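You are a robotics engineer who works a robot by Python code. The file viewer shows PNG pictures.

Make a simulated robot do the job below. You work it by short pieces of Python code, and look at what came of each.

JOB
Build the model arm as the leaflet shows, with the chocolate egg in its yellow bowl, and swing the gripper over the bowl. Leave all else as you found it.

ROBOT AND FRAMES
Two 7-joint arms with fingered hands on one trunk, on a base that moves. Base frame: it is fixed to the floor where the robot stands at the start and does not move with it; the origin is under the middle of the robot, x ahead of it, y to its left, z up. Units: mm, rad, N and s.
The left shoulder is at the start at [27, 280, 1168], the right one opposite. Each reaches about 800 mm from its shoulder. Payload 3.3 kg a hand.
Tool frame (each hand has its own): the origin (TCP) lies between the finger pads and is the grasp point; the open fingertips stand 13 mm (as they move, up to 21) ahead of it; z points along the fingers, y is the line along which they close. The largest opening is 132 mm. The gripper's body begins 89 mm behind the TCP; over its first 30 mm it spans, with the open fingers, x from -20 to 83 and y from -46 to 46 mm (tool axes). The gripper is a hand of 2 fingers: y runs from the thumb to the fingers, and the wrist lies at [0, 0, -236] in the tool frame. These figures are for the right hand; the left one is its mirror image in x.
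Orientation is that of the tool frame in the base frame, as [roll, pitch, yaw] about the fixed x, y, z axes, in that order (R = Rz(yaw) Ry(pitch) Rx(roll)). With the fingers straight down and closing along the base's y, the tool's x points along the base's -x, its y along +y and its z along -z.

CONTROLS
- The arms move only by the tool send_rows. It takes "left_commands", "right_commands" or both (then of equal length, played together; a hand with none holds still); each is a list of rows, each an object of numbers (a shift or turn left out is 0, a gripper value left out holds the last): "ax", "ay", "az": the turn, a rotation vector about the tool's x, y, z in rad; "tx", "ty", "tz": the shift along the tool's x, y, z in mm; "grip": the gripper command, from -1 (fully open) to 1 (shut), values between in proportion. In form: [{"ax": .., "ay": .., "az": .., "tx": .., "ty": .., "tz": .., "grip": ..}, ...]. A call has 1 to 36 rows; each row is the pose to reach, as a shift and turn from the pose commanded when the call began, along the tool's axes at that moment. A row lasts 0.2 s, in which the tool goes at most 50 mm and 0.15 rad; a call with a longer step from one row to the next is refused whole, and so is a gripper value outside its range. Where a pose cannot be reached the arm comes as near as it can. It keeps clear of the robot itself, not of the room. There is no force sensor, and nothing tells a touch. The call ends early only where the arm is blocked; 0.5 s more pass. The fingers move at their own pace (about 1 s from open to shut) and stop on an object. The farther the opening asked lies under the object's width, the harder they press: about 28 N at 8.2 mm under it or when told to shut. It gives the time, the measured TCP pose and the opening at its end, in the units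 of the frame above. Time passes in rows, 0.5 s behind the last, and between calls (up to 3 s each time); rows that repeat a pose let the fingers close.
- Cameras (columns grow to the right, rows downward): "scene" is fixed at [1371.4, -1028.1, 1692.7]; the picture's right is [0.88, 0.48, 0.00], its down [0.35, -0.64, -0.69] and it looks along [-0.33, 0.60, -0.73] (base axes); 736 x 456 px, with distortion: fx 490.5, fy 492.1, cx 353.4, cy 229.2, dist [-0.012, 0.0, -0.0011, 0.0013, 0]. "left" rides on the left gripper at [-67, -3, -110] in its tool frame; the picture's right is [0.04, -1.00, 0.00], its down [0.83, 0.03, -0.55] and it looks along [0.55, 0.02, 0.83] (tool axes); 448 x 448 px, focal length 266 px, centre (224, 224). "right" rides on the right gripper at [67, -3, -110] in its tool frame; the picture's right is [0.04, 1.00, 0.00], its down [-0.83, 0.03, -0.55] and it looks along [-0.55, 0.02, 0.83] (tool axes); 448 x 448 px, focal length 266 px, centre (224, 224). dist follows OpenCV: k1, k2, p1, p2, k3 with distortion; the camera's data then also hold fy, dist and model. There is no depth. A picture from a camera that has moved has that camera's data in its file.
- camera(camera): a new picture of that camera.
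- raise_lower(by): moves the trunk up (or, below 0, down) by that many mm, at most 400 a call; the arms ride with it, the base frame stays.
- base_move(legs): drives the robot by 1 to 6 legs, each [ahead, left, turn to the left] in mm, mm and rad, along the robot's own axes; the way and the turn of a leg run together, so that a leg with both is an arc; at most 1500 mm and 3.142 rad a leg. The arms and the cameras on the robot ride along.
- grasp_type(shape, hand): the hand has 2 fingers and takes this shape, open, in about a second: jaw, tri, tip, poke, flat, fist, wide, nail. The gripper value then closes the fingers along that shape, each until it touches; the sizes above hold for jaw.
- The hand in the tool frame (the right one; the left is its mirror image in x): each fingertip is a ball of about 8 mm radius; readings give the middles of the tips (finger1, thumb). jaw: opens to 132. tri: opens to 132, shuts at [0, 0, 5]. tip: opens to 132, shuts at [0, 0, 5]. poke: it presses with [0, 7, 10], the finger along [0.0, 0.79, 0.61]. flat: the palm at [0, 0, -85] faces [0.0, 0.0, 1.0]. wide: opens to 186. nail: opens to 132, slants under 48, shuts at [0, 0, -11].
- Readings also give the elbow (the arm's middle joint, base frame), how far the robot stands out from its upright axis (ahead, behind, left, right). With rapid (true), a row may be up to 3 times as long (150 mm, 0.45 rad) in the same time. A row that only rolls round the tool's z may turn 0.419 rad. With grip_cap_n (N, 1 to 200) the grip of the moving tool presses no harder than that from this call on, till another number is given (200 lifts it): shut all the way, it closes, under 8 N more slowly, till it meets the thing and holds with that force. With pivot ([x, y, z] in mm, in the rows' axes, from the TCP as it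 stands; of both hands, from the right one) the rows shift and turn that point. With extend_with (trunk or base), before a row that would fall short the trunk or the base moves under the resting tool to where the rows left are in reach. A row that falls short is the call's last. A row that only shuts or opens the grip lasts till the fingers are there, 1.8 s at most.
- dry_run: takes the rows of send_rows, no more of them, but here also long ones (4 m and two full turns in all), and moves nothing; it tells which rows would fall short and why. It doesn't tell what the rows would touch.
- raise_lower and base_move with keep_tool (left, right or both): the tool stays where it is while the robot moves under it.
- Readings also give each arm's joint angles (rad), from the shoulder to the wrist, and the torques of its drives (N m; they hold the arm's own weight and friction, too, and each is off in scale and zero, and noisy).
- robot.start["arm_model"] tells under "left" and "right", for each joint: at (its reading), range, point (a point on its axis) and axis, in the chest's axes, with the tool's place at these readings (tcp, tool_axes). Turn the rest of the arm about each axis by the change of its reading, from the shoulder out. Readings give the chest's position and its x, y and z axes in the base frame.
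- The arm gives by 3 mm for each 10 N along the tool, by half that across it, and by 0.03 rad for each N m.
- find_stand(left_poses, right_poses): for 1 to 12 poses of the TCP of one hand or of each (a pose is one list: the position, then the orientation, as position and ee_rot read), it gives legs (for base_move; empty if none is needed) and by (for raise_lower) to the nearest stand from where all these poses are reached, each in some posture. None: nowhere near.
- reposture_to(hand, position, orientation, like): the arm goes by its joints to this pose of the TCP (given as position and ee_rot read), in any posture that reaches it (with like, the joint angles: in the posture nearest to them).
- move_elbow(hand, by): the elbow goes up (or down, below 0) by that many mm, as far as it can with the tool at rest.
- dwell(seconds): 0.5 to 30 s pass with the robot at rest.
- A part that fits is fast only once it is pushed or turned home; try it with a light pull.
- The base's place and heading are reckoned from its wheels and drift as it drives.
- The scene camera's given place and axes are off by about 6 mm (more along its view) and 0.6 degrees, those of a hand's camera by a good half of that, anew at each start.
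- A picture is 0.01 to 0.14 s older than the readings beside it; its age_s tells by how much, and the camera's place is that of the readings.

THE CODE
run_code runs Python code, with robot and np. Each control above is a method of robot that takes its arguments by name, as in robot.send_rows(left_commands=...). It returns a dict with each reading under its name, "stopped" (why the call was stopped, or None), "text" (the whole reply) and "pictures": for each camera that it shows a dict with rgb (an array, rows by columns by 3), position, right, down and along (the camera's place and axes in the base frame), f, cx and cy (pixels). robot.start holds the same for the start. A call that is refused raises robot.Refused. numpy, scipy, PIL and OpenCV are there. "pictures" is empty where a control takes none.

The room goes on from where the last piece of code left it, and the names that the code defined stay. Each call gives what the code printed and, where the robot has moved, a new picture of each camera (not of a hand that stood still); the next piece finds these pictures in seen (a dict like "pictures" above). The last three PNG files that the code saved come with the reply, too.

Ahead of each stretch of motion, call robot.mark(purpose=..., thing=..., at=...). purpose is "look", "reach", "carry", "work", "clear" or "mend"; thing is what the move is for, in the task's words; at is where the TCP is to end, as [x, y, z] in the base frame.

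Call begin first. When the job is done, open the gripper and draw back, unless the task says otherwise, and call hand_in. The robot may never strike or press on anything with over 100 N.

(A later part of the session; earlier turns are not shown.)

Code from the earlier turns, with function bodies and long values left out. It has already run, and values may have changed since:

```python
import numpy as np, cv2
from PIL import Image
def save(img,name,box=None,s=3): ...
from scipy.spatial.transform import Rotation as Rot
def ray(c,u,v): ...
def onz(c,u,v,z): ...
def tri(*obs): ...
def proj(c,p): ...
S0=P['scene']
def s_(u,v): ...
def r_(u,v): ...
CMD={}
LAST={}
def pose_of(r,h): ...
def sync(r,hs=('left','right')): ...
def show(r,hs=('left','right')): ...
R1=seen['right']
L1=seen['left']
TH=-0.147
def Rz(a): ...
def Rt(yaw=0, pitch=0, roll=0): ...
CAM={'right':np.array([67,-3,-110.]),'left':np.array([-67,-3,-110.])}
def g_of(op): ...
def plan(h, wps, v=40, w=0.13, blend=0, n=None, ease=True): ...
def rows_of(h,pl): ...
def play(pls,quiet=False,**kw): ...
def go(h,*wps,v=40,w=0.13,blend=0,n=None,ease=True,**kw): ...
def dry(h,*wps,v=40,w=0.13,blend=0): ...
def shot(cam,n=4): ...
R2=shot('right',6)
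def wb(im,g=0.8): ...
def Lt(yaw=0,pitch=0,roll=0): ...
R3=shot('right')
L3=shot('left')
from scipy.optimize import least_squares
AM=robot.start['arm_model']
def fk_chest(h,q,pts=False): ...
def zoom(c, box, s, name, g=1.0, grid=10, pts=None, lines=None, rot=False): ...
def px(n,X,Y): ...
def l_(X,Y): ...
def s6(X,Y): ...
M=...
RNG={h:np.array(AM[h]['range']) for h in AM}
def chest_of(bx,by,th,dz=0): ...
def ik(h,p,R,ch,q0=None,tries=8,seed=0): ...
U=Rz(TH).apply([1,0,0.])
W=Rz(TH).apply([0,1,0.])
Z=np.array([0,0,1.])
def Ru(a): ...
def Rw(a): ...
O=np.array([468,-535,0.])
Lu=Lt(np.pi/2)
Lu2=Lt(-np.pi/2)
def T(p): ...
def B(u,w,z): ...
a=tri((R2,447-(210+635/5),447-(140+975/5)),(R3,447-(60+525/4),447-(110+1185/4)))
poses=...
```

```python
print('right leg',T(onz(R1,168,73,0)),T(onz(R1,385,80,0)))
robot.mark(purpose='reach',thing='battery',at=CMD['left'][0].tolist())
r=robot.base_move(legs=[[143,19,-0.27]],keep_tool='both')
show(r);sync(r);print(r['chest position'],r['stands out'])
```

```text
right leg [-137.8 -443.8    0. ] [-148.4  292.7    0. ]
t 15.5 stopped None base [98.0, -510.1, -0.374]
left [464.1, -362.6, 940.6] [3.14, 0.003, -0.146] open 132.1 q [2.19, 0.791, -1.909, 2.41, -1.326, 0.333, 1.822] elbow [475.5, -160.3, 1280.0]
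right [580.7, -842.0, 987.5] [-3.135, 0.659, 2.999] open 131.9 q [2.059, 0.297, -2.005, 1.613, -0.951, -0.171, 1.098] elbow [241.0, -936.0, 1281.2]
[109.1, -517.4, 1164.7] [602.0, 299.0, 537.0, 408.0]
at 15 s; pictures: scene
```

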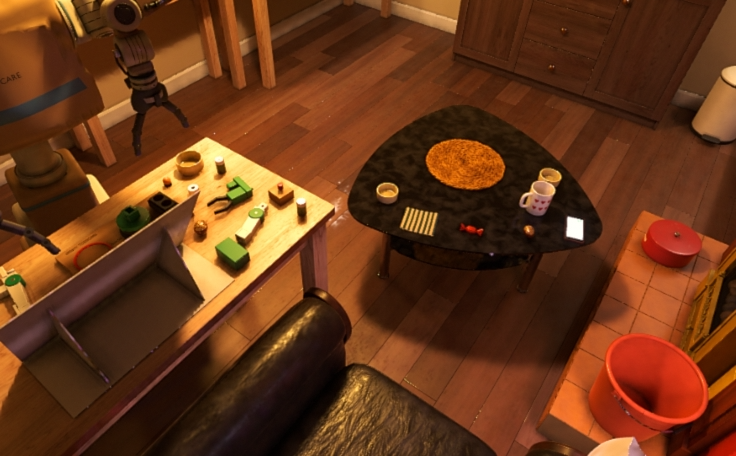

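```python
VIEWS={'left':[],'right':[]}
def snap(h,n=3):
    c=shot(h,n);r=LAST['r'];c['tcp']=pose_of(r,h);c['tips']=np.array(r[h+'_fingertips']);c['hand']=h
    for k in ('position','right','down','along'): c['nom_'+k]=np.array(c[k],float)
    VIEWS[h].append(c);return c
L4=snap('left')
x,y,t=r['robot x, y, heading'];ch=chest_of(x,y,t)
for k in ('col','bat2','cover','pin','hole1','hole2','colin'):
    p,R=poses[k];q,e,el=ik('left',p,R,ch,tries=3);print(k,round(e,1),q.round(2).tolist(),T(el))
d=dry('left',(B(222,190,860),Ru(.15)*Lu),(B(222,190,783),Ru(.15)*Lu))
print(L4['position'],L3['position'])
print(robot.find_stand(left_poses=[list(map(float,np.r_[poses[k][0],poses[k][1].as_euler('xyz')])) for k in ('col','bat2','cover','hole1','colin')])['text'])
```

```text
col 0.0 [1.52, 0.05, -2.53, 0.36, -1.16, 0.72, 2.3] [   2.   167.3 1117.8]
bat2 11.4 [1.47, 0.39, -1.43, 0.04, -1.2, -0.05, -0.15] [  11.3  253.8 1130.5]
cover 0.0 [1.58, 0.06, -2.28, 0.56, -0.98, 0.41, 0.94] [   4.3  165.8 1138.7]
pin 0.0 [1.76, 1.19, -2.36, 1.91, -0.35, -0.68, 0.63] [ -94.   462.4 1163.4]
hole1 0.0 [1.64, 0.49, -1.81, 2.04, -1.36, -0.07, 1.77] [   9.7  284.4 1168.3]
hole2 0.0 [1.86, 0.32, -2.17, 2.19, -1.14, -0.36, 2.03] [   8.3  239.8 1221. ]
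colin 0.0 [0.42, 1.01, -0.87, 1.95, -0.38, 0.43, 2.33] [-145.8  445.7 1010.3]
every row is in reach
left fingertips at the last pose, as now bent (base frame): [[789.0, -391.0, 779.0], [642.0, -369.0, 779.0]]
[ 399.3 -351.6 1049.7] [ 397.6 -352.4 1050.9]
legs: [[75.0, 0.0, 0.0]]
by: -100.0
at 15 s; pictures: scene
```

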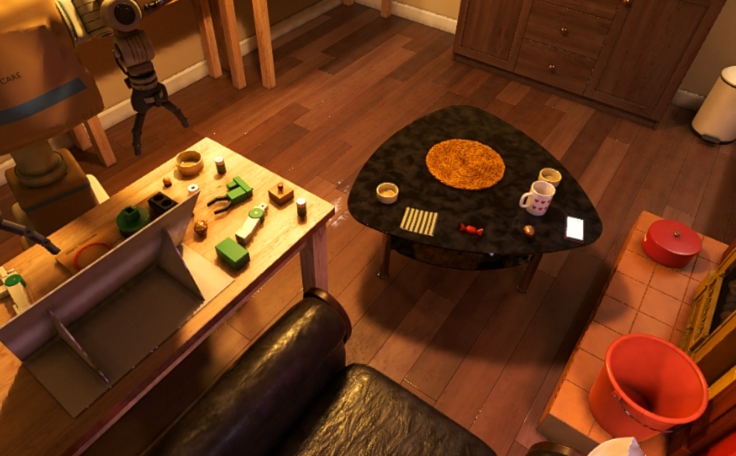

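```python
def lookat(h,cam,target,extra=0):
    d=np.array(target)-cam;yaw=np.arctan2(d[1],d[0])-TH;ang=np.arctan2(np.hypot(d[0],d[1]),-d[2])
    R=(Rt if h=='right' else Lt)(yaw,ang-0.585+extra);return cam-R.apply(CAM[h]),R
pr,Rr=lookat('right',B(-130,-190,940),B(0,25,842));print(T(pr))
b1=onz(L4,351.5,168.3,817);print(T(b1))
pL=np.r_[b1[:2],885]
dry('right',(pr,Rr));dry('left',(pL,Lt(0,0)))
robot.mark(purpose='reach',thing='battery',at=[*b1[:2],805])
r=play({'left':plan('left',[(pL,Lt(0,0),g_of(70))],v=25),'right':plan('right',[(pr,Rr)])})
L5=snap('left');R5=snap('right');print(L5['tips'])
zoom(L5,(0,0,448,448),3,'a.png',grid=20);zoom(R5,(100,130,350,330),5,'b.png',g=.7)
```

```text
[-71.4 -87.4 888.7]
[  1.8 284.1 817. ]
every row is in reach
right fingertips at the last pose, as now bent (base frame): [[329.0, -563.0, 883.0], [443.0, -657.0, 883.0]]
every row is in reach
left fingertips at the last pose, as now bent (base frame): [[501.0, -329.0, 881.0], [522.0, -181.0, 881.0]]
t 18.4 stopped None base [97.8, -510.1, -0.374]
left [511.7, -255.1, 886.7] [3.14, 0.003, -0.146] open 69.4 q [2.217, 1.148, -2.222, 2.253, -1.356, 0.133, 1.269] elbow [436.1, -71.4, 1231.5]
right [385.9, -612.8, 888.3] [-3.139, 0.614, -2.262] open 131.9 q [1.847, 0.251, -1.974, 2.239, -0.654, -0.393, 0.571] elbow [265.0, -933.5, 1224.2]
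left err [ 0.3 -0.9  1.7] [-1.1  3.2  1. ] mrad
right err [ 1.4 -1.8 -0.4] [-1.3 -1.7 -1.9] mrad
[[ -0.1  43.1   4.7]
 [  0.  -43.2   4.9]]
at 18 s; pictures: scene, right, left, a.png, b.png
```

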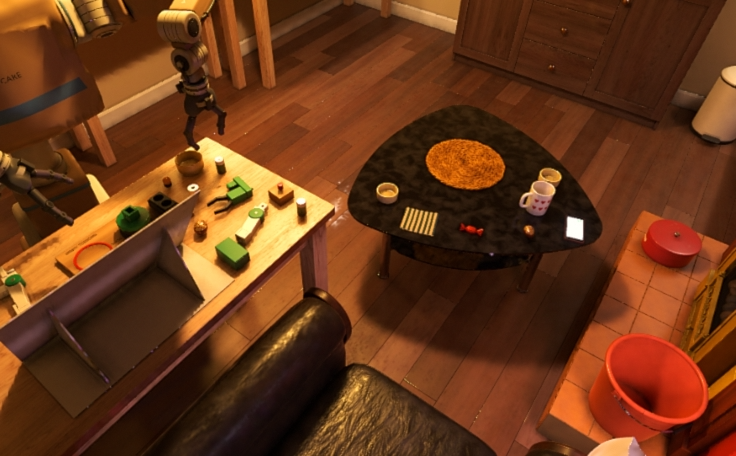

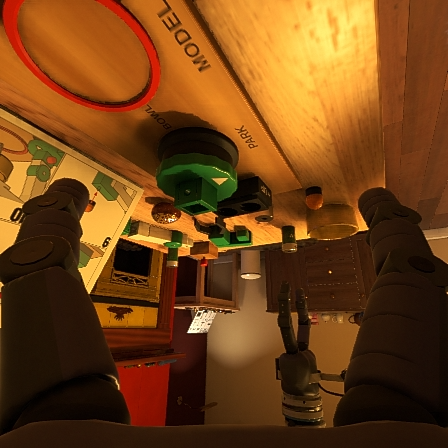

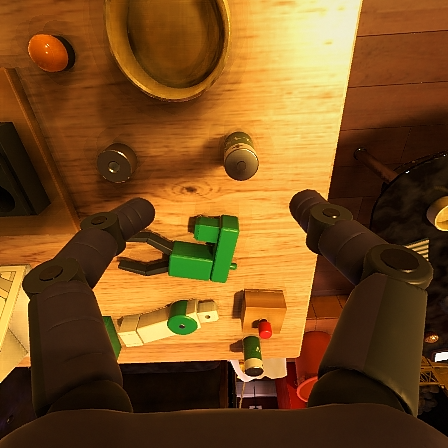

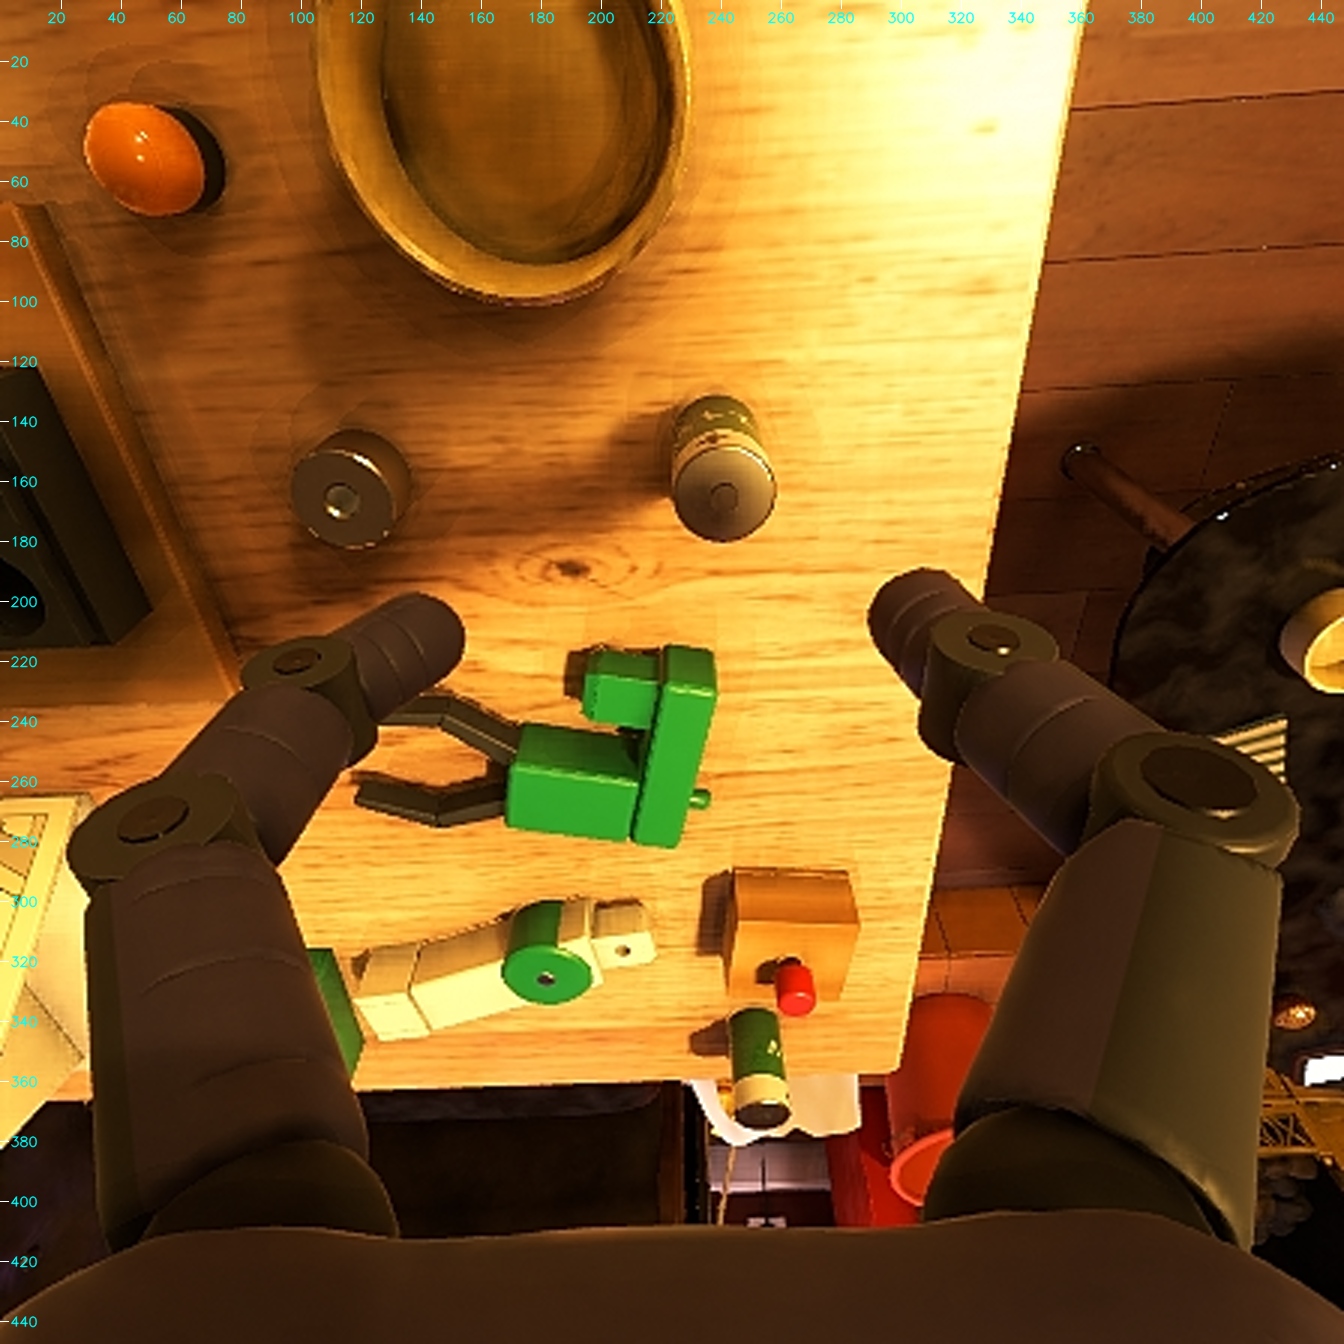

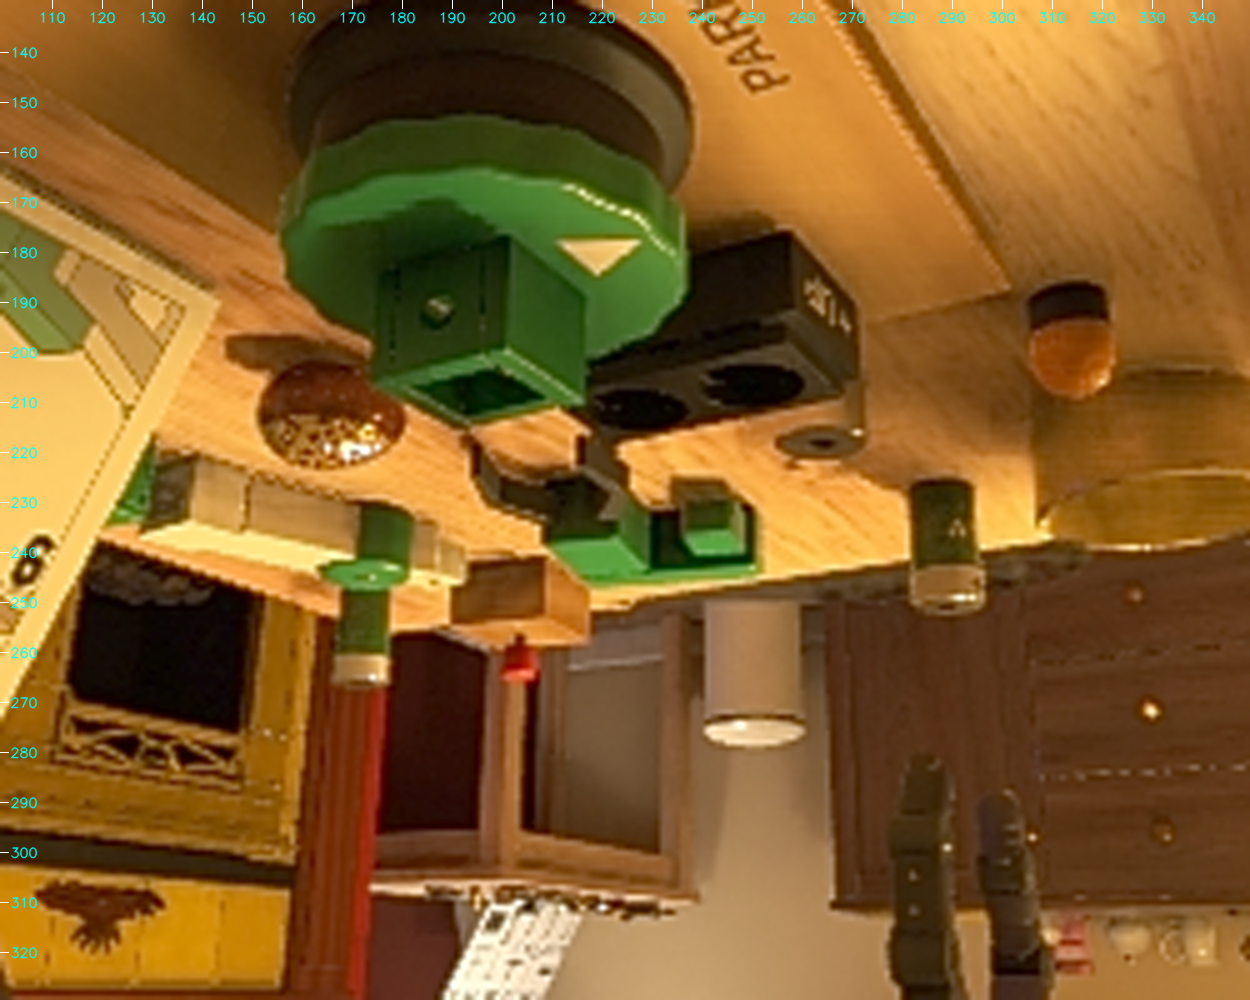

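```python
pts={'bat1':[px('a',723,495),px('b',947,607),(L4,351.5,168.3)],'cw':[px('a',343,500),px('b',823,443),(L4,241.7,171.1)],
'knot':[px('a',570,569),(L4,291.1,189)],'disc':[px('a',546,978),px('b',366,575),(L4,264.9,304.9)],'sock':[px('b',478,392),(L4,46.9,201.9)],
'h1':[px('b',752,385),(L4,146.6,166.2)],'h2':[px('b',638,408),(L4,153.5,195.6)],'plate':[px('b',1008,290),(L4,175.5,95.2)]}
for k,v in pts.items():
    a=tri(*v);print(k,T(a[0]),a[1], T(tri(v[0],v[-1])[0]))
def ortho(c,z,u0=-150,u1=380,w0=-380,w1=380,res=0.6):
    uu,ww=np.meshgrid(np.arange(u0,u1,res),np.arange(w0,w1,res),indexing='ij')
    Pw=O+uu[...,None]*U+ww[...,None]*W+z*Z-c['position'];d=Pw@c['along']
    mx=(c['cx']+c['f']*(Pw@c['right'])/d).astype('f4');my=(c['cy']+c['f']*(Pw@c['down'])/d).astype('f4');mx[d<10]=-9
    return cv2.remap(c['rgb'],mx,my,cv2.INTER_CUBIC),mx,my
o=[ortho(c,762,res=1.2)[0][::-1,::-1] for c in (L4,L5,R5)]
Image.fromarray(np.vstack(o)).save('c.png')
```

```text
bat1 [  8.5 293.8 801.1] [2.4, 2.3, 1.8] [ 12.4 295.2 794.3]
cw [ 16.6 186.1 773.8] [1.9, 3.4, 1.6] [ 18.5 185.6 773.4]
knot [ 51.3 246.4 756. ] [0.4, 0.4] [ 51.3 246.4 756. ]
disc [229.9 219.2 781.6] [0.8, 0.8, 0.0] [229.4 219.2 782.5]
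sock [ 16.6   1.9 831.3] [1.3, 1.3] [ 16.6   1.9 831.3]
h1 [ -2.3  90.5 796.7] [2.1, 2.1] [ -2.3  90.5 796.7]
h2 [ 30.9  91.1 796.3] [1.9, 1.9] [ 30.9  91.1 796.3]
plate [-61.1 122.8 767.3] [2.0, 2.0] [-61.1 122.8 767.3]
at 18 s; pictures: c.png
```

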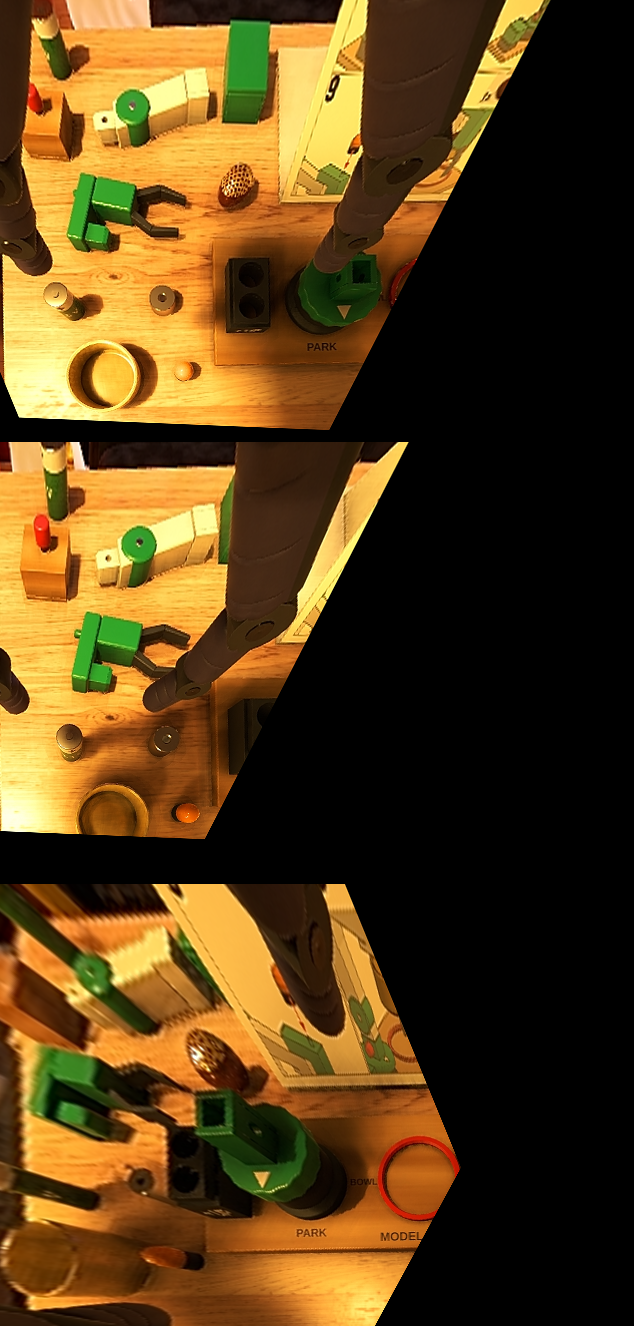

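```python
x=robot.camera(camera='left');print(x['text'],x.keys())
for c in (L4,L5,R5):
    p,R=c['tcp'];print(R.inv().apply(c['position']-p),[R.inv().apply(c[k]).round(4).tolist() for k in ('right','down','along')])
print(x['pictures']['left']['position'],L5['position'],seen['left']['position'])
p,R=L5['tcp']
balls=[p+R.apply(t) for t in L5['tips']]
def circ(cen,rad,n=Z,k=48):
    n=np.array(n,float)/np.linalg.norm(n);a=np.cross(n,[1,0,0] if abs(n[0])<.9 else [0,1,0]);a/=np.linalg.norm(a);b=np.cross(n,a)
    return [np.array(cen)+rad*(np.cos(t)*a+np.sin(t)*b) for t in np.linspace(0,2*np.pi,k+1)]
zoom(L5,(100,170,350,250),6,'a.png',g=.7,pts=balls,lines=[circ(b,8,b-L5['position']) for b in balls])
```

```text
taken dict_keys(['stopped', 'text', 'taken', 'pictures'])
[ -66.    -1.3 -108.9] [[0.0414, -0.9992, 0.0007], [0.8327, 0.0342, -0.5528], [0.5524, 0.0234, 0.8333]]
[ -65.8   -2.3 -108.5] [[0.0406, -0.9991, 0.001], [0.8328, 0.0332, -0.5525], [0.552, 0.0232, 0.8335]]
[  67.    -2.3 -111.2] [[0.041, 0.9991, 0.0004], [-0.8329, 0.0344, -0.5524], [-0.5519, 0.0223, 0.8336]]
[ 447.3 -243.1  995.4] [ 447.3 -243.1  995.4] [ 447.3 -243.1  995.4]
at 18 s; pictures: a.png
```

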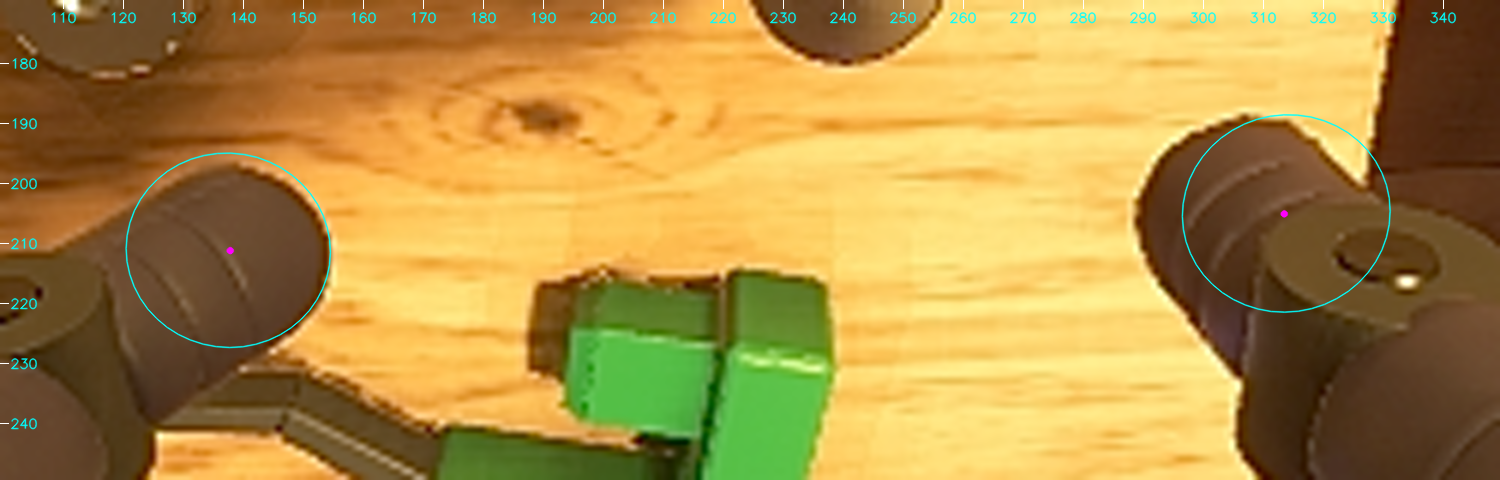

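```python
NOMR={'left':np.array([[0.041,-0.9991,0.0007],[0.8328,0.0338,-0.5526],[0.552,0.0231,0.8335]]),'right':np.array([[0.041,0.9991,0.0006],[-0.8328,0.034,-0.5525],[-0.552,0.0228,0.8335]])}
for h in NOMR:
    a,_,b=np.linalg.svd(NOMR[h]);NOMR[h]=a@b
NOMP={'left':np.array([-66.7,-2.6,-110.]),'right':np.array([66.7,-2.6,-110.])}
DELTA={'left':np.zeros(6),'right':np.zeros(6)}
ZT=755.
def tcp_est(c):
    # mean of the TCP reading and the TCP implied by the picture's pose
    h=c['hand'];p,R=c['tcp'];Cm=np.array([c['nom_right'],c['nom_down'],c['nom_along']]).T
    R2=Rot.from_matrix(Cm@NOMR[h]);Rm=Rot.concatenate([R,R2]).mean()
    return (p+c['nom_position']-Rm.apply(NOMP[h]))/2,Rm
def campose(c,d,e):
    h=c['hand']
    if 'est' not in c: c['est']=tcp_est(c);c['estM']=c['est'][1].as_matrix()
    p=c['est'][0]+e[:3];R=cv2.Rodrigues(e[3:]*1e-3)[0]@c['estM']
    return p+R@(NOMP[h]+d[:3]),R@cv2.Rodrigues(d[3:]*1e-3)[0]@NOMR[h].T,p,R
def apply_cal(c):
    o,Cm,p,R=campose(c,DELTA[c['hand']],c.get('e',np.zeros(6)))
    c['position']=o;c['right'],c['down'],c['along']=Cm.T;c['P']=p;c['R']=Rot.from_matrix(R)
def feat_img(c,z,res=0.7):
    im,mx,my=ortho(c,z,res=res);g=im.astype('f4').sum(2)+20
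    hp=np.log(cv2.GaussianBlur(g,(0,0),1.0))-np.log(cv2.GaussianBlur(g,(0,0),6))
    f=im.astype('f4');ok=(mx>3)&(mx<444)&(my>3)&(my<400)&(f[...,0]>70)&(f[...,0]>f[...,1]*1.05)&(f[...,1]>f[...,2]*1.3)&(f[...,1]>0.33*f[...,0])
    return hp,ok.astype(np.uint8),mx,my
def match(c1,c2,z=None,S=12,H=13,thr=0.8):
    z=ZT if z is None else z
    h1,k1,mx1,my1=feat_img(c1,z);h2,k2,mx2,my2=feat_img(c2,z)
    m=cv2.erode(k1&k2,np.ones((2*H+3,2*H+3),np.uint8));m[:H+S+2]=0;m[-H-S-2:]=0;m[:,:H+S+2]=0;m[:,-H-S-2:]=0
    ps=cv2.goodFeaturesToTrack(h1,150,0.003,14,mask=m,blockSize=11);out=[]
    if ps is None: return out
    for x,y in ps[:,0].astype(int):
        s=cv2.matchTemplate(h2[y-H-S:y+H+S+1,x-H-S:x+H+S+1],h1[y-H:y+H+1,x-H:x+H+1],cv2.TM_CCOEFF_NORMED)
        j,i=np.unravel_index(s.argmax(),s.shape)
        if s[j,i]<thr or min(i,j)<1 or max(i,j)>2*S-1: continue
        g=np.array([s[j,i+1]-s[j,i-1],s[j+1,i]-s[j-1,i]])/2;xy=(s[j+1,i+1]+s[j-1,i-1]-s[j+1,i-1]-s[j-1,i+1])/4
        Hs=np.array([[s[j,i+1]+s[j,i-1]-2*s[j,i],xy],[xy,s[j+1,i]+s[j-1,i]-2*s[j,i]]])
        if np.linalg.eigvalsh(Hs)[1]>-0.006: continue
        d=-np.linalg.solve(Hs,g)
        if abs(d).max()>1: continue
        X,Y=x+i-S+d[0],y+j-S+d[1]
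        out.append([(c1,float(mx1[y,x]),float(my1[y,x])),(c2,float(cv2.getRectSubPix(mx2,(1,1),(X,Y))[0,0]),float(cv2.getRectSubPix(my2,(1,1),(X,Y))[0,0]))])
    return out
for c in (L4,L5,R5): apply_cal(c)
for a,b in ((L4,L5),(L4,R5),(L5,R5)):
    m=match(a,b);print(len(m),np.array([np.r_[T(tri(*x)[0]),tri(*x)[1][0]] for x in m])[:12])
zoom(L4,(300,120,400,200),8,'a.png',g=.8);zoom(L5,(200,120,300,200),8,'b.png',g=.8)
```

```text
82 [[  7.9 265.3 755.2   0.4]
 [215.4 258.1 755.    1. ]
 [232.4 171.1 756.6   0.9]
 [197.1 335.8 757.6   0.8]
 [ 51.3 265.4 753.    0.7]
 [133.5  41.5 755.5   0.9]
 [ 55.2 232.9 753.5   0.7]
 [ 48.2 224.4 753.5   0.7]
 [ 56.2 293.6 753.1   0.7]
 [224.2 159.  752.6   0.9]
 [ 20.  140.1 755.3   0.7]
 [186.1 218.2 754.    0.9]]
34 [[-109.    67.   753.7    2.4]
 [ 121.8   15.3  754.5    0.1]
 [-106.2   38.3  753.9    2.4]
 [ 122.6    3.4  754.5    0.1]
 [-104.1  -12.2  753.9    2.4]
 [ -92.8   29.3  754.     2.4]
 [-102.    21.5  753.9    2.4]
 [-101.3   76.9  753.7    2.4]
 [ -78.    53.9  753.9    2.3]
 [ 124.3  188.6  754.     0.7]
 [  39.1  286.1  752.3    1.1]
 [-109.1   53.   753.8    2.4]]
1 [[ 81.5 229.1 753.1   1.8]]
at 18 s; pictures: a.png, b.png
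```

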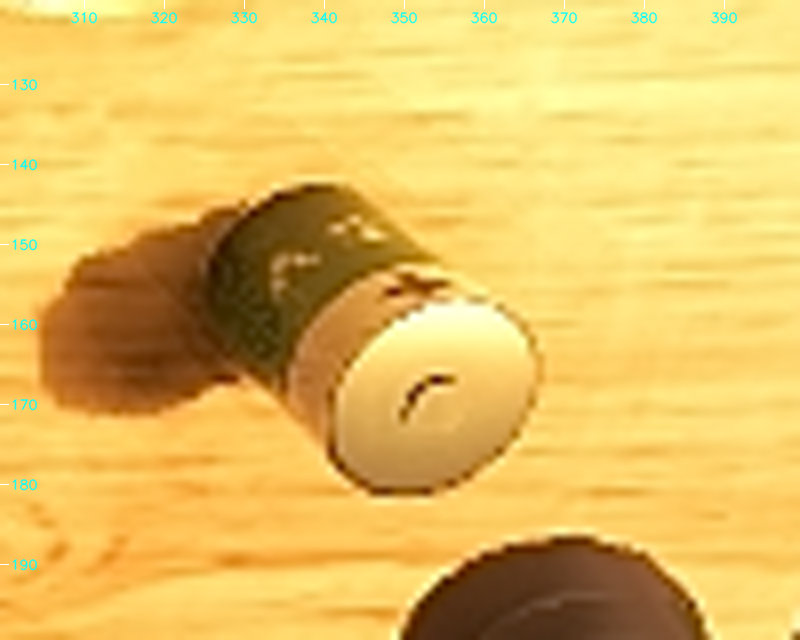

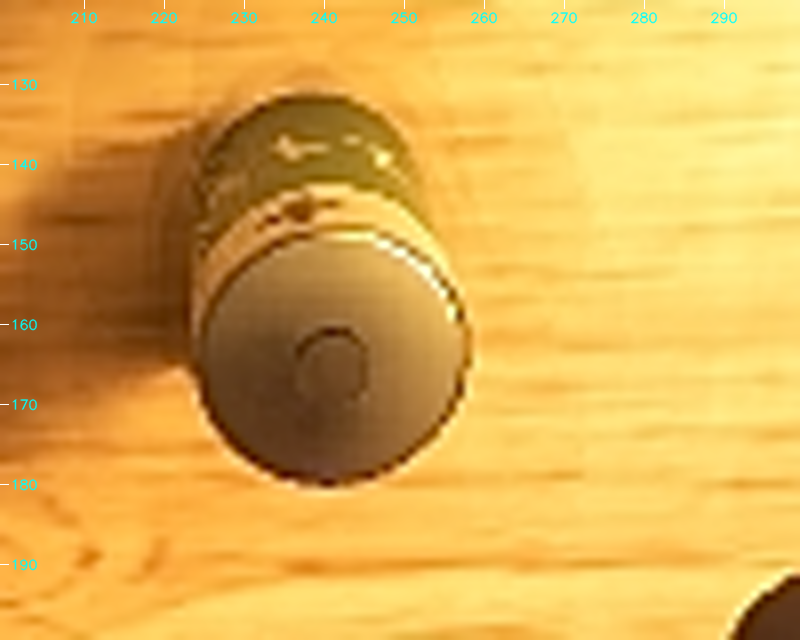

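```python
PM=[]   # plane matches
MP={}   # manual points
BV=[L4,L5,R5]
for a,b in ((L4,L5),(L4,R5),(L5,R5)): PM.append((a,b,np.array([[*x[0][1:],*x[1][1:]] for x in match(a,b)])))
MP['bat1']=[(L4,353.3,169.3),(L5,241.1,164.6),(R5,288.8,250.6)]
MP['disc']=pts['disc'];MP['plate']=pts['plate'];MP['h1']=pts['h1'];MP['h2']=pts['h2'];MP['sock']=pts['sock']
TIPOBS=[('left',np.array([0,43.1,4.8]),(139.3,211.8)),('left',np.array([0,-43.2,4.9]),(307,205.5))]
def ba(verbose=True):
    global ZT
    idx={id(c):i for i,c in enumerate(BV)};n=len(BV)
    def dirs(Cm,uv): return (np.c_[(uv-224+PP)/266.4,np.ones(len(uv))])@Cm.T
    def pj(o,Cm,Pw): q=(Pw-o)@Cm;return q[...,:2]/q[...,2:]*266.4+224-PP
    def f(x,parts=False):
        D={'left':x[:6],'right':x[6:12]};zt=x[12];E=x[13:].reshape(n,6)
        cp=[campose(c,D[c['hand']],E[i])[:2] for i,c in enumerate(BV)];res=[];r1=[];r2=[]
        for a,b,m in PM:
            if len(m)==0 or id(a) not in idx or id(b) not in idx: continue
            (o1,C1),(o2,C2)=cp[idx[id(a)]],cp[idx[id(b)]]
            d=dirs(C1,m[:,:2]);Pw=o1+d*((zt-o1[2])/d[:,2])[:,None];e2=pj(o2,C2,Pw)-m[:,2:]
            d=dirs(C2,m[:,2:]);Pw=o2+d*((zt-o2[2])/d[:,2])[:,None];e1=pj(o1,C1,Pw)-m[:,:2]
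            e=e1 if np.linalg.norm(Pw.mean(0)-o1)/abs(d[:,2]).mean()*0+np.linalg.norm(Pw.mean(0)-o1)>np.linalg.norm(Pw.mean(0)-o2) else e2
            r1.append(e.ravel())
            e=e.ravel()/0.4;res.append(np.sign(e)*np.sqrt(2*np.log1p(e*e/2))*min(1,np.sqrt(30/len(m))))
        for k,obs in MP.items():
            obs=[o for o in obs if id(o[0]) in idx]
            if len(obs)<2: continue
            A=np.zeros((3,3));bb=np.zeros(3)
            for c,u,v in obs:
                o,Cm=cp[idx[id(c)]];d=dirs(Cm,np.array([[u,v]]))[0];d/=np.linalg.norm(d);M_=np.eye(3)-np.outer(d,d);A+=M_;bb+=M_@o
            p=np.linalg.solve(A,bb)
            for c,u,v in obs:
                e=pj(*cp[idx[id(c)]],p)-[u,v];r2.append(e);res.append(e/0.6)
        for h,t,uv in TIPOBS:
            d=D[h];res.append((pj(NOMP[h]+d[:3],cv2.Rodrigues(d[3:]*1e-3)[0]@NOMR[h].T,t)-uv)/2.0)
        res+= [x[:12]/np.array([2,2,2,3.5,3.5,3.5]*2),(E/np.array([.6,.6,.6,1.2,1.2,1.2])).ravel()]
        if parts: return np.concatenate(r1),np.concatenate(r2)
        return np.concatenate(res)
    x0=np.r_[DELTA['left'],DELTA['right'],ZT,np.concatenate([c.get('e',np.zeros(6)) for c in BV])]
    o=least_squares(f,x0,diff_step=None,x_scale=1.0,max_nfev=25);x=o.x
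    DELTA['left']=x[:6].copy();DELTA['right']=x[6:12].copy();ZT=x[12]
    for i,c in enumerate(BV): c['e']=x[13+6*i:19+6*i].copy();apply_cal(c)
    sd=np.sqrt(np.diag(np.linalg.inv(o.jac.T@o.jac)))
    if verbose:
        a,b=f(x,True);print('ZT %.1f+-%.1f'%(ZT,sd[12]),'L',x[:6],sd[:6],'R',x[6:12],sd[6:12]);print('med px',np.median(abs(a)).round(2),'manual rms',b.std().round(2),'e',[c['e'].round(1).tolist() for c in BV[-3:]])
PP=0.0
ba()
for k,v in MP.items(): a=tri(*v);print(k,T(a[0]),a[1])
```

```text
ZT 756.3+-1.6 L [-2.2 -0.8 -2.5  3.1  2.   4.1] [0.9 0.7 1.2 2.1 2.  2.3] R [-1.4 -2.2  2.3 -6.3 -6.3  3.7] [1.6 1.4 1.4 2.2 1.7 2.3]
med px 0.09 manual rms 0.23 e [[-0.2, -0.1, 0.6, 0.0, -0.5, -0.3], [-0.1, 0.0, -0.5, 0.3, 0.2, -0.2], [0.3, 0.0, -0.1, 1.1, 0.2, 0.2]]
bat1 [  9.  296.5 803.4] [0.3, 0.1, 0.4]
disc [229.9 219.7 784. ] [0.7, 0.4, 0.9]
plate [-60.8 124.3 769.5] [0.4, 0.4]
h1 [ -2.   90.9 798.2] [0.3, 0.3]
h2 [ 31.2  91.5 797.8] [0.4, 0.4]
sock [ 16.1   0.9 832.6] [0.0, 0.0]
at 18 s; pictures: none, as the robot has not moved
```

```python
from scipy.ndimage import map_coordinates
def projn(c,Pw):
    q=np.asarray(Pw,float)-c['position'];d=q@c['along'];return np.stack([224+c['f']*(q@c['right'])/d,224+c['f']*(q@c['down'])/d],-1)
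def efit(model,x0,sig,rng=(3,2,1.5),verbose=True,gam=.6):
    # model(x) -> list of (camera, Nx3 polyline); fits them to the nearest strong image edges
    x=np.array(x0,float);x0=x.copy();sig=np.array(sig,float)
    for rr in rng:
        tg=[]
        for c,L in model(x):
            q=projn(c,L);t=np.gradient(q,axis=0);nn=np.c_[-t[:,1],t[:,0]];nn/=np.linalg.norm(nn,axis=1)[:,None]+1e-9
            s=np.arange(-rr-.5,rr+.51,.25);S=q[:,None]+s[None,:,None]*nn[:,None]
            if 'fim' not in c: c['fim']=cv2.GaussianBlur((c['rgb']/255.)**gam,(0,0),.5)
            v=np.stack([map_coordinates(c['fim'][...,k],[S[...,1],S[...,0]],order=3,mode='nearest') for k in range(3)],-1)
            g=np.linalg.norm(v[:,4:]-v[:,:-4],axis=2);ss=s[2:-2];j=g.argmax(1);gm=g.max(1)
            w=np.clip(gm/0.08,0,1)*((j>0)&(j<len(ss)-1))
            tg.append((q+ss[j][:,None]*nn,nn,w))
        def f(y,raw=False):
            r=np.concatenate([((projn(c,L)-t)*nn).sum(1)*w for (c,L),(t,nn,w) in zip(model(y),tg)])
            if raw: return r
            e=r/0.5;return np.r_[np.sign(e)*np.sqrt(np.log1p(e*e)),(y-x0)/sig]
        x=least_squares(f,x).x
    if verbose: print('fit',np.round(x,2).tolist(),'med res',np.median(abs(f(x,True))).round(2))
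    return x
def hc(u,w,z,r,a0=0,a1=2*np.pi,k=36): return np.array([B(u+r*np.cos(t),w+r*np.sin(t),z) for t in np.linspace(a0,a1,k)])
xb=efit(lambda x:[(c,hc(*x)) for c in (L4,L5)],[9,296.5,802,12.3],[2,2,2,1])
xbb=efit(lambda x:[(c,hc(x[0],x[1],ZT,x[2],2.3,4.3)) for c in (L4,L5)],[9,296.5,12.5],[2,2,1])
xh=efit(lambda x:[(c,hc(x[i],x[i+1],x[4],x[5])) for c in (L4,R5) for i in (0,2)],[-2,91,31.2,91.5,798,13.3],[2]*6)
zoom(L4,(110,125,200,220),9,'a.png',g=.6,lines=[hc(xh[0],xh[1],xh[4],xh[5]),hc(xh[2],xh[3],xh[4],xh[5]),hc(xh[0],xh[1],769.5,xh[5]),hc(xh[2],xh[3],769.5,xh[5])])
zoom(L5,(200,120,300,200),8,'b.png',g=.8,lines=[hc(*xb),hc(xb[0],xb[1],ZT,xb[3])])
```

```text
fit [9.04, 296.3, 803.81, 12.81] med res 0.24
fit [9.03, 296.51, 13.01] med res 0.22
fit [-2.05, 90.61, 31.07, 90.94, 798.73, 13.5] med res 0.1
at 18 s; pictures: a.png, b.png
```

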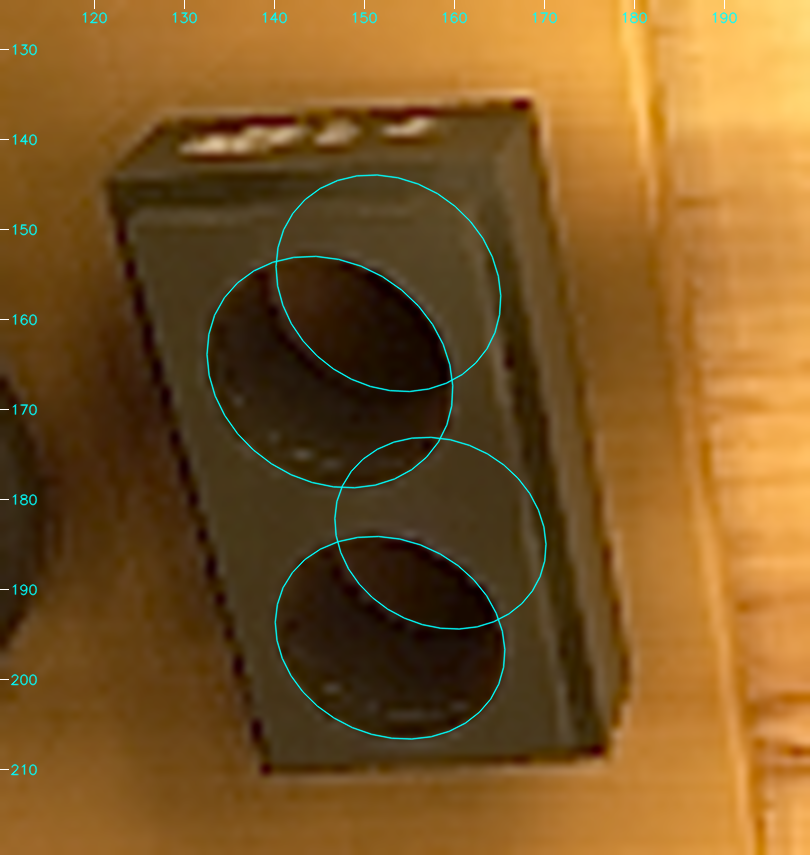

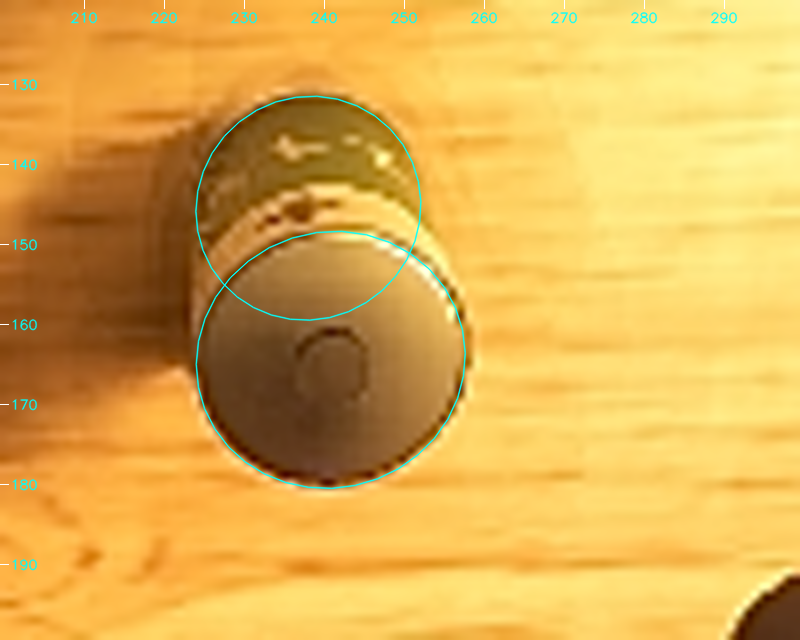

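```python
OFF={'left':(np.zeros(3),Rot.identity()),'right':(np.zeros(3),Rot.identity())}
def look(h,n=3,link=None,fit=True,verbose=True):
    c=snap(h,n);apply_cal(c);c['cmd']=CMD[h]
    if fit:
        for o in (link or [v for v in BV if v['hand']==h][-2:]+[L4]):
            if any(o is x[0] and c is x[1] for x in PM): continue
            m=match(o,c)
            if len(m)>=3: PM.append((o,c,np.array([[*x[0][1:],*x[1][1:]] for x in m])))
            if verbose: print('matches',len(m),end='; ')
        BV.append(c);ba(verbose)
    OFF[h]=(CMD[h][0]-c['P'],CMD[h][1]*c['R'].inv())
    if verbose: print(h,'true TCP',T(c['P']),'off',OFF[h][0],OFF[h][1].as_rotvec()*1e3)
    return c
def tru(h,p,R,g=None): return (np.array(p)+OFF[h][0],OFF[h][1]*R,g)
OFF['left']=(CMD['left'][0]-L5['P'],CMD['left'][1]*L5['R'].inv());print(OFF['left'][0],OFF['left'][1].as_rotvec())
robot.mark(purpose='reach',thing='battery',at=B(9,296.4,801.5).tolist())
r=go('left',tru('left',B(9,296.4,845),Lt(0,0),g_of(52)),tru('left',B(9,296.4,801.5),Lt(0,0),g_of(44)),v=22,blend=.6)
L6=look('left');print(L6['tips'])
xb=efit(lambda x:[(c,hc(*x)) for c in (L4,L5,L6)],[9,296.5,804,12.8],[2,2,2,1])
zoom(L6,(130,140,320,290),6,'a.png',g=.7,lines=[hc(*xb)]+[circ(L6['P']+L6['R'].apply(t),8,L6['P']+L6['R'].apply(t)-L6['position']) for t in L6['tips']])
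```

```text
[-0.7  1.  -0.4] [ 0. -0. -0.]
t 19.9 stopped None base [97.8, -510.1, -0.374]
left [519.5, -243.1, 802.0] [-3.138, -0.001, -0.148] open 43.2 q [1.88, 1.159, -2.218, 2.105, -1.176, -0.106, 1.121] elbow [448.5, -71.2, 1188.1]
left err [-0.2 -1.   0.9] [2.4 1.9 0. ] mrad
matches 27; matches 44; ZT 757.1+-1.4 L [-2.2 -0.5 -2.4  4.   2.   3.6] [0.9 0.7 1.1 1.6 1.5 2.3] R [-2.3 -1.8  2.6 -6.7 -6.6  3.5] [1.4 1.3 1.4 2.2 1.7 2.2]
med px 0.1 manual rms 0.24 e [[-0.3, -0.0, -0.2, 0.3, 0.2, -0.2], [0.3, 0.1, -0.1, 1.2, 0.2, 0.2], [0.2, -0.2, -0.6, 0.1, -0.3, -0.0]]
left true TCP [  8.1 296.2 801.3] off [ 0.2  1.1 -0.2] [-2.9 -1.2 -1. ]
[[  0.3  29.4   5.1]
 [  0.  -30.3   4.3]]
fit [8.59, 296.13, 804.51, 12.84] med res 0.28
at 20 s; pictures: scene, left, a.png
```

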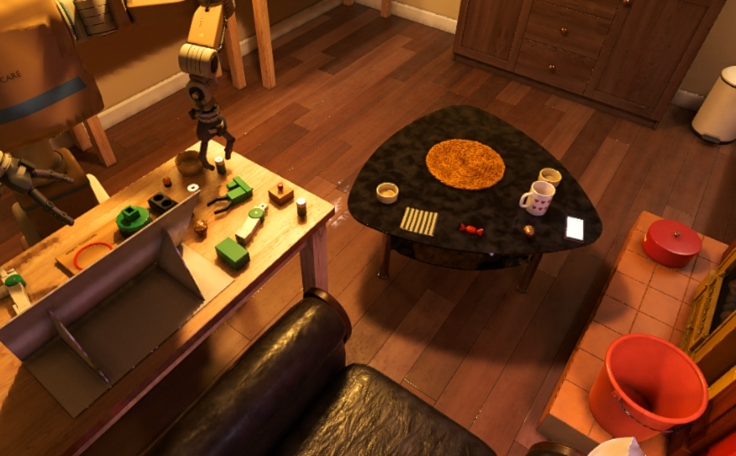

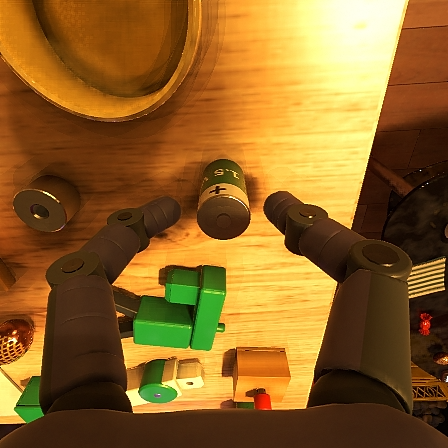

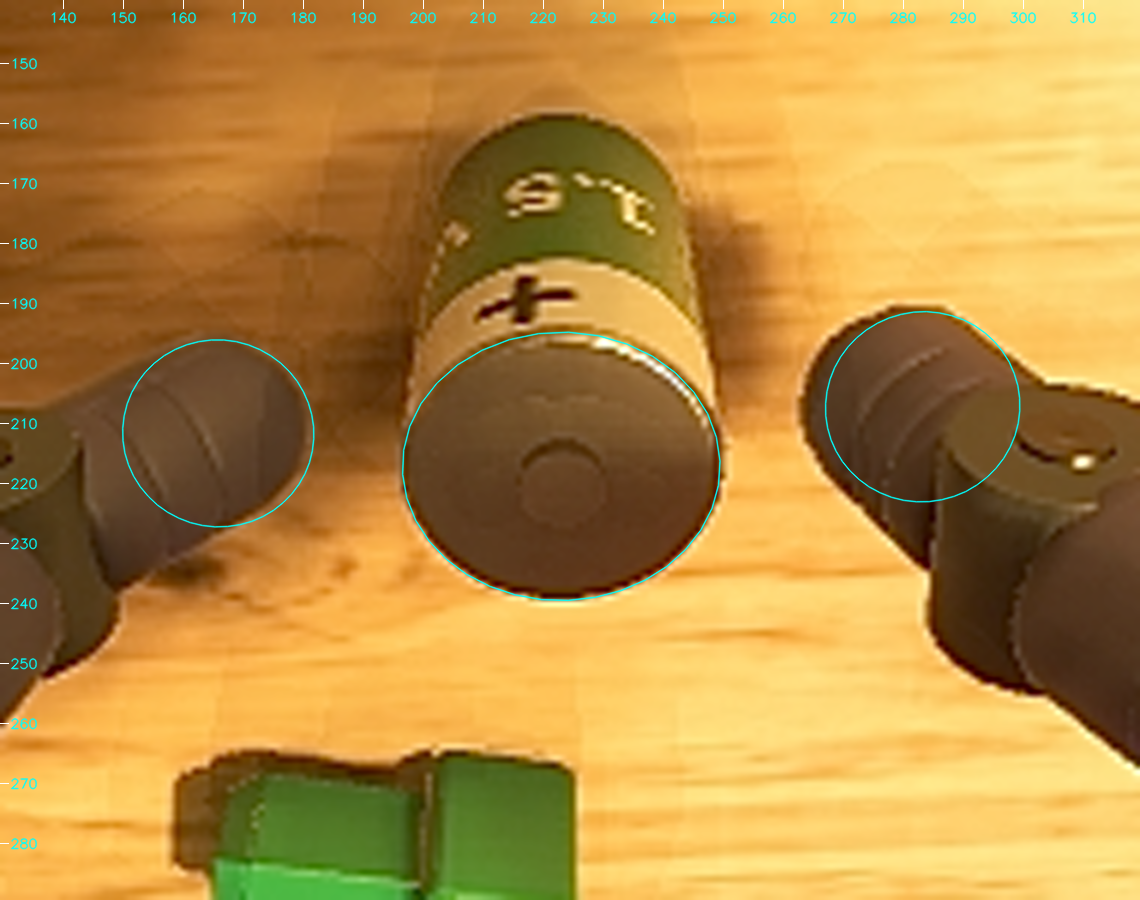

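```python
def grip(h,g,cap=None,**kw):
    k=dict(grip_cap_n=cap) if cap else {}
    r=play({h:[(*CMD[h],float(g))]},**k,**kw);print('tips',r[h+'_fingertips']);return r
r=grip('left',1,20)
L7=look('left',fit=False)
zoom(L7,(130,140,320,290),6,'a.png',g=.7,lines=[hc(*xb),hc(xb[0],xb[1],ZT,13)])
```

```text
t 21.5 stopped None base [97.8, -510.1, -0.374]
left [519.7, -243.1, 802.1] [-3.138, -0.003, -0.148] open 21.5 q [1.881, 1.159, -2.218, 2.107, -1.176, -0.108, 1.121] elbow [448.5, -71.2, 1188.1]
left err [ 0. -1.  1.] [ 2.1 -0.   0. ] mrad
tips [[0.0, 16.7, 5.0], [-0.3, -18.7, 3.9]]
left true TCP [  8.2 296.5 802. ] off [ 0.2  0.8 -0.9] [-2.3  0.2 -1.2]
at 22 s; pictures: scene, left, a.png
```

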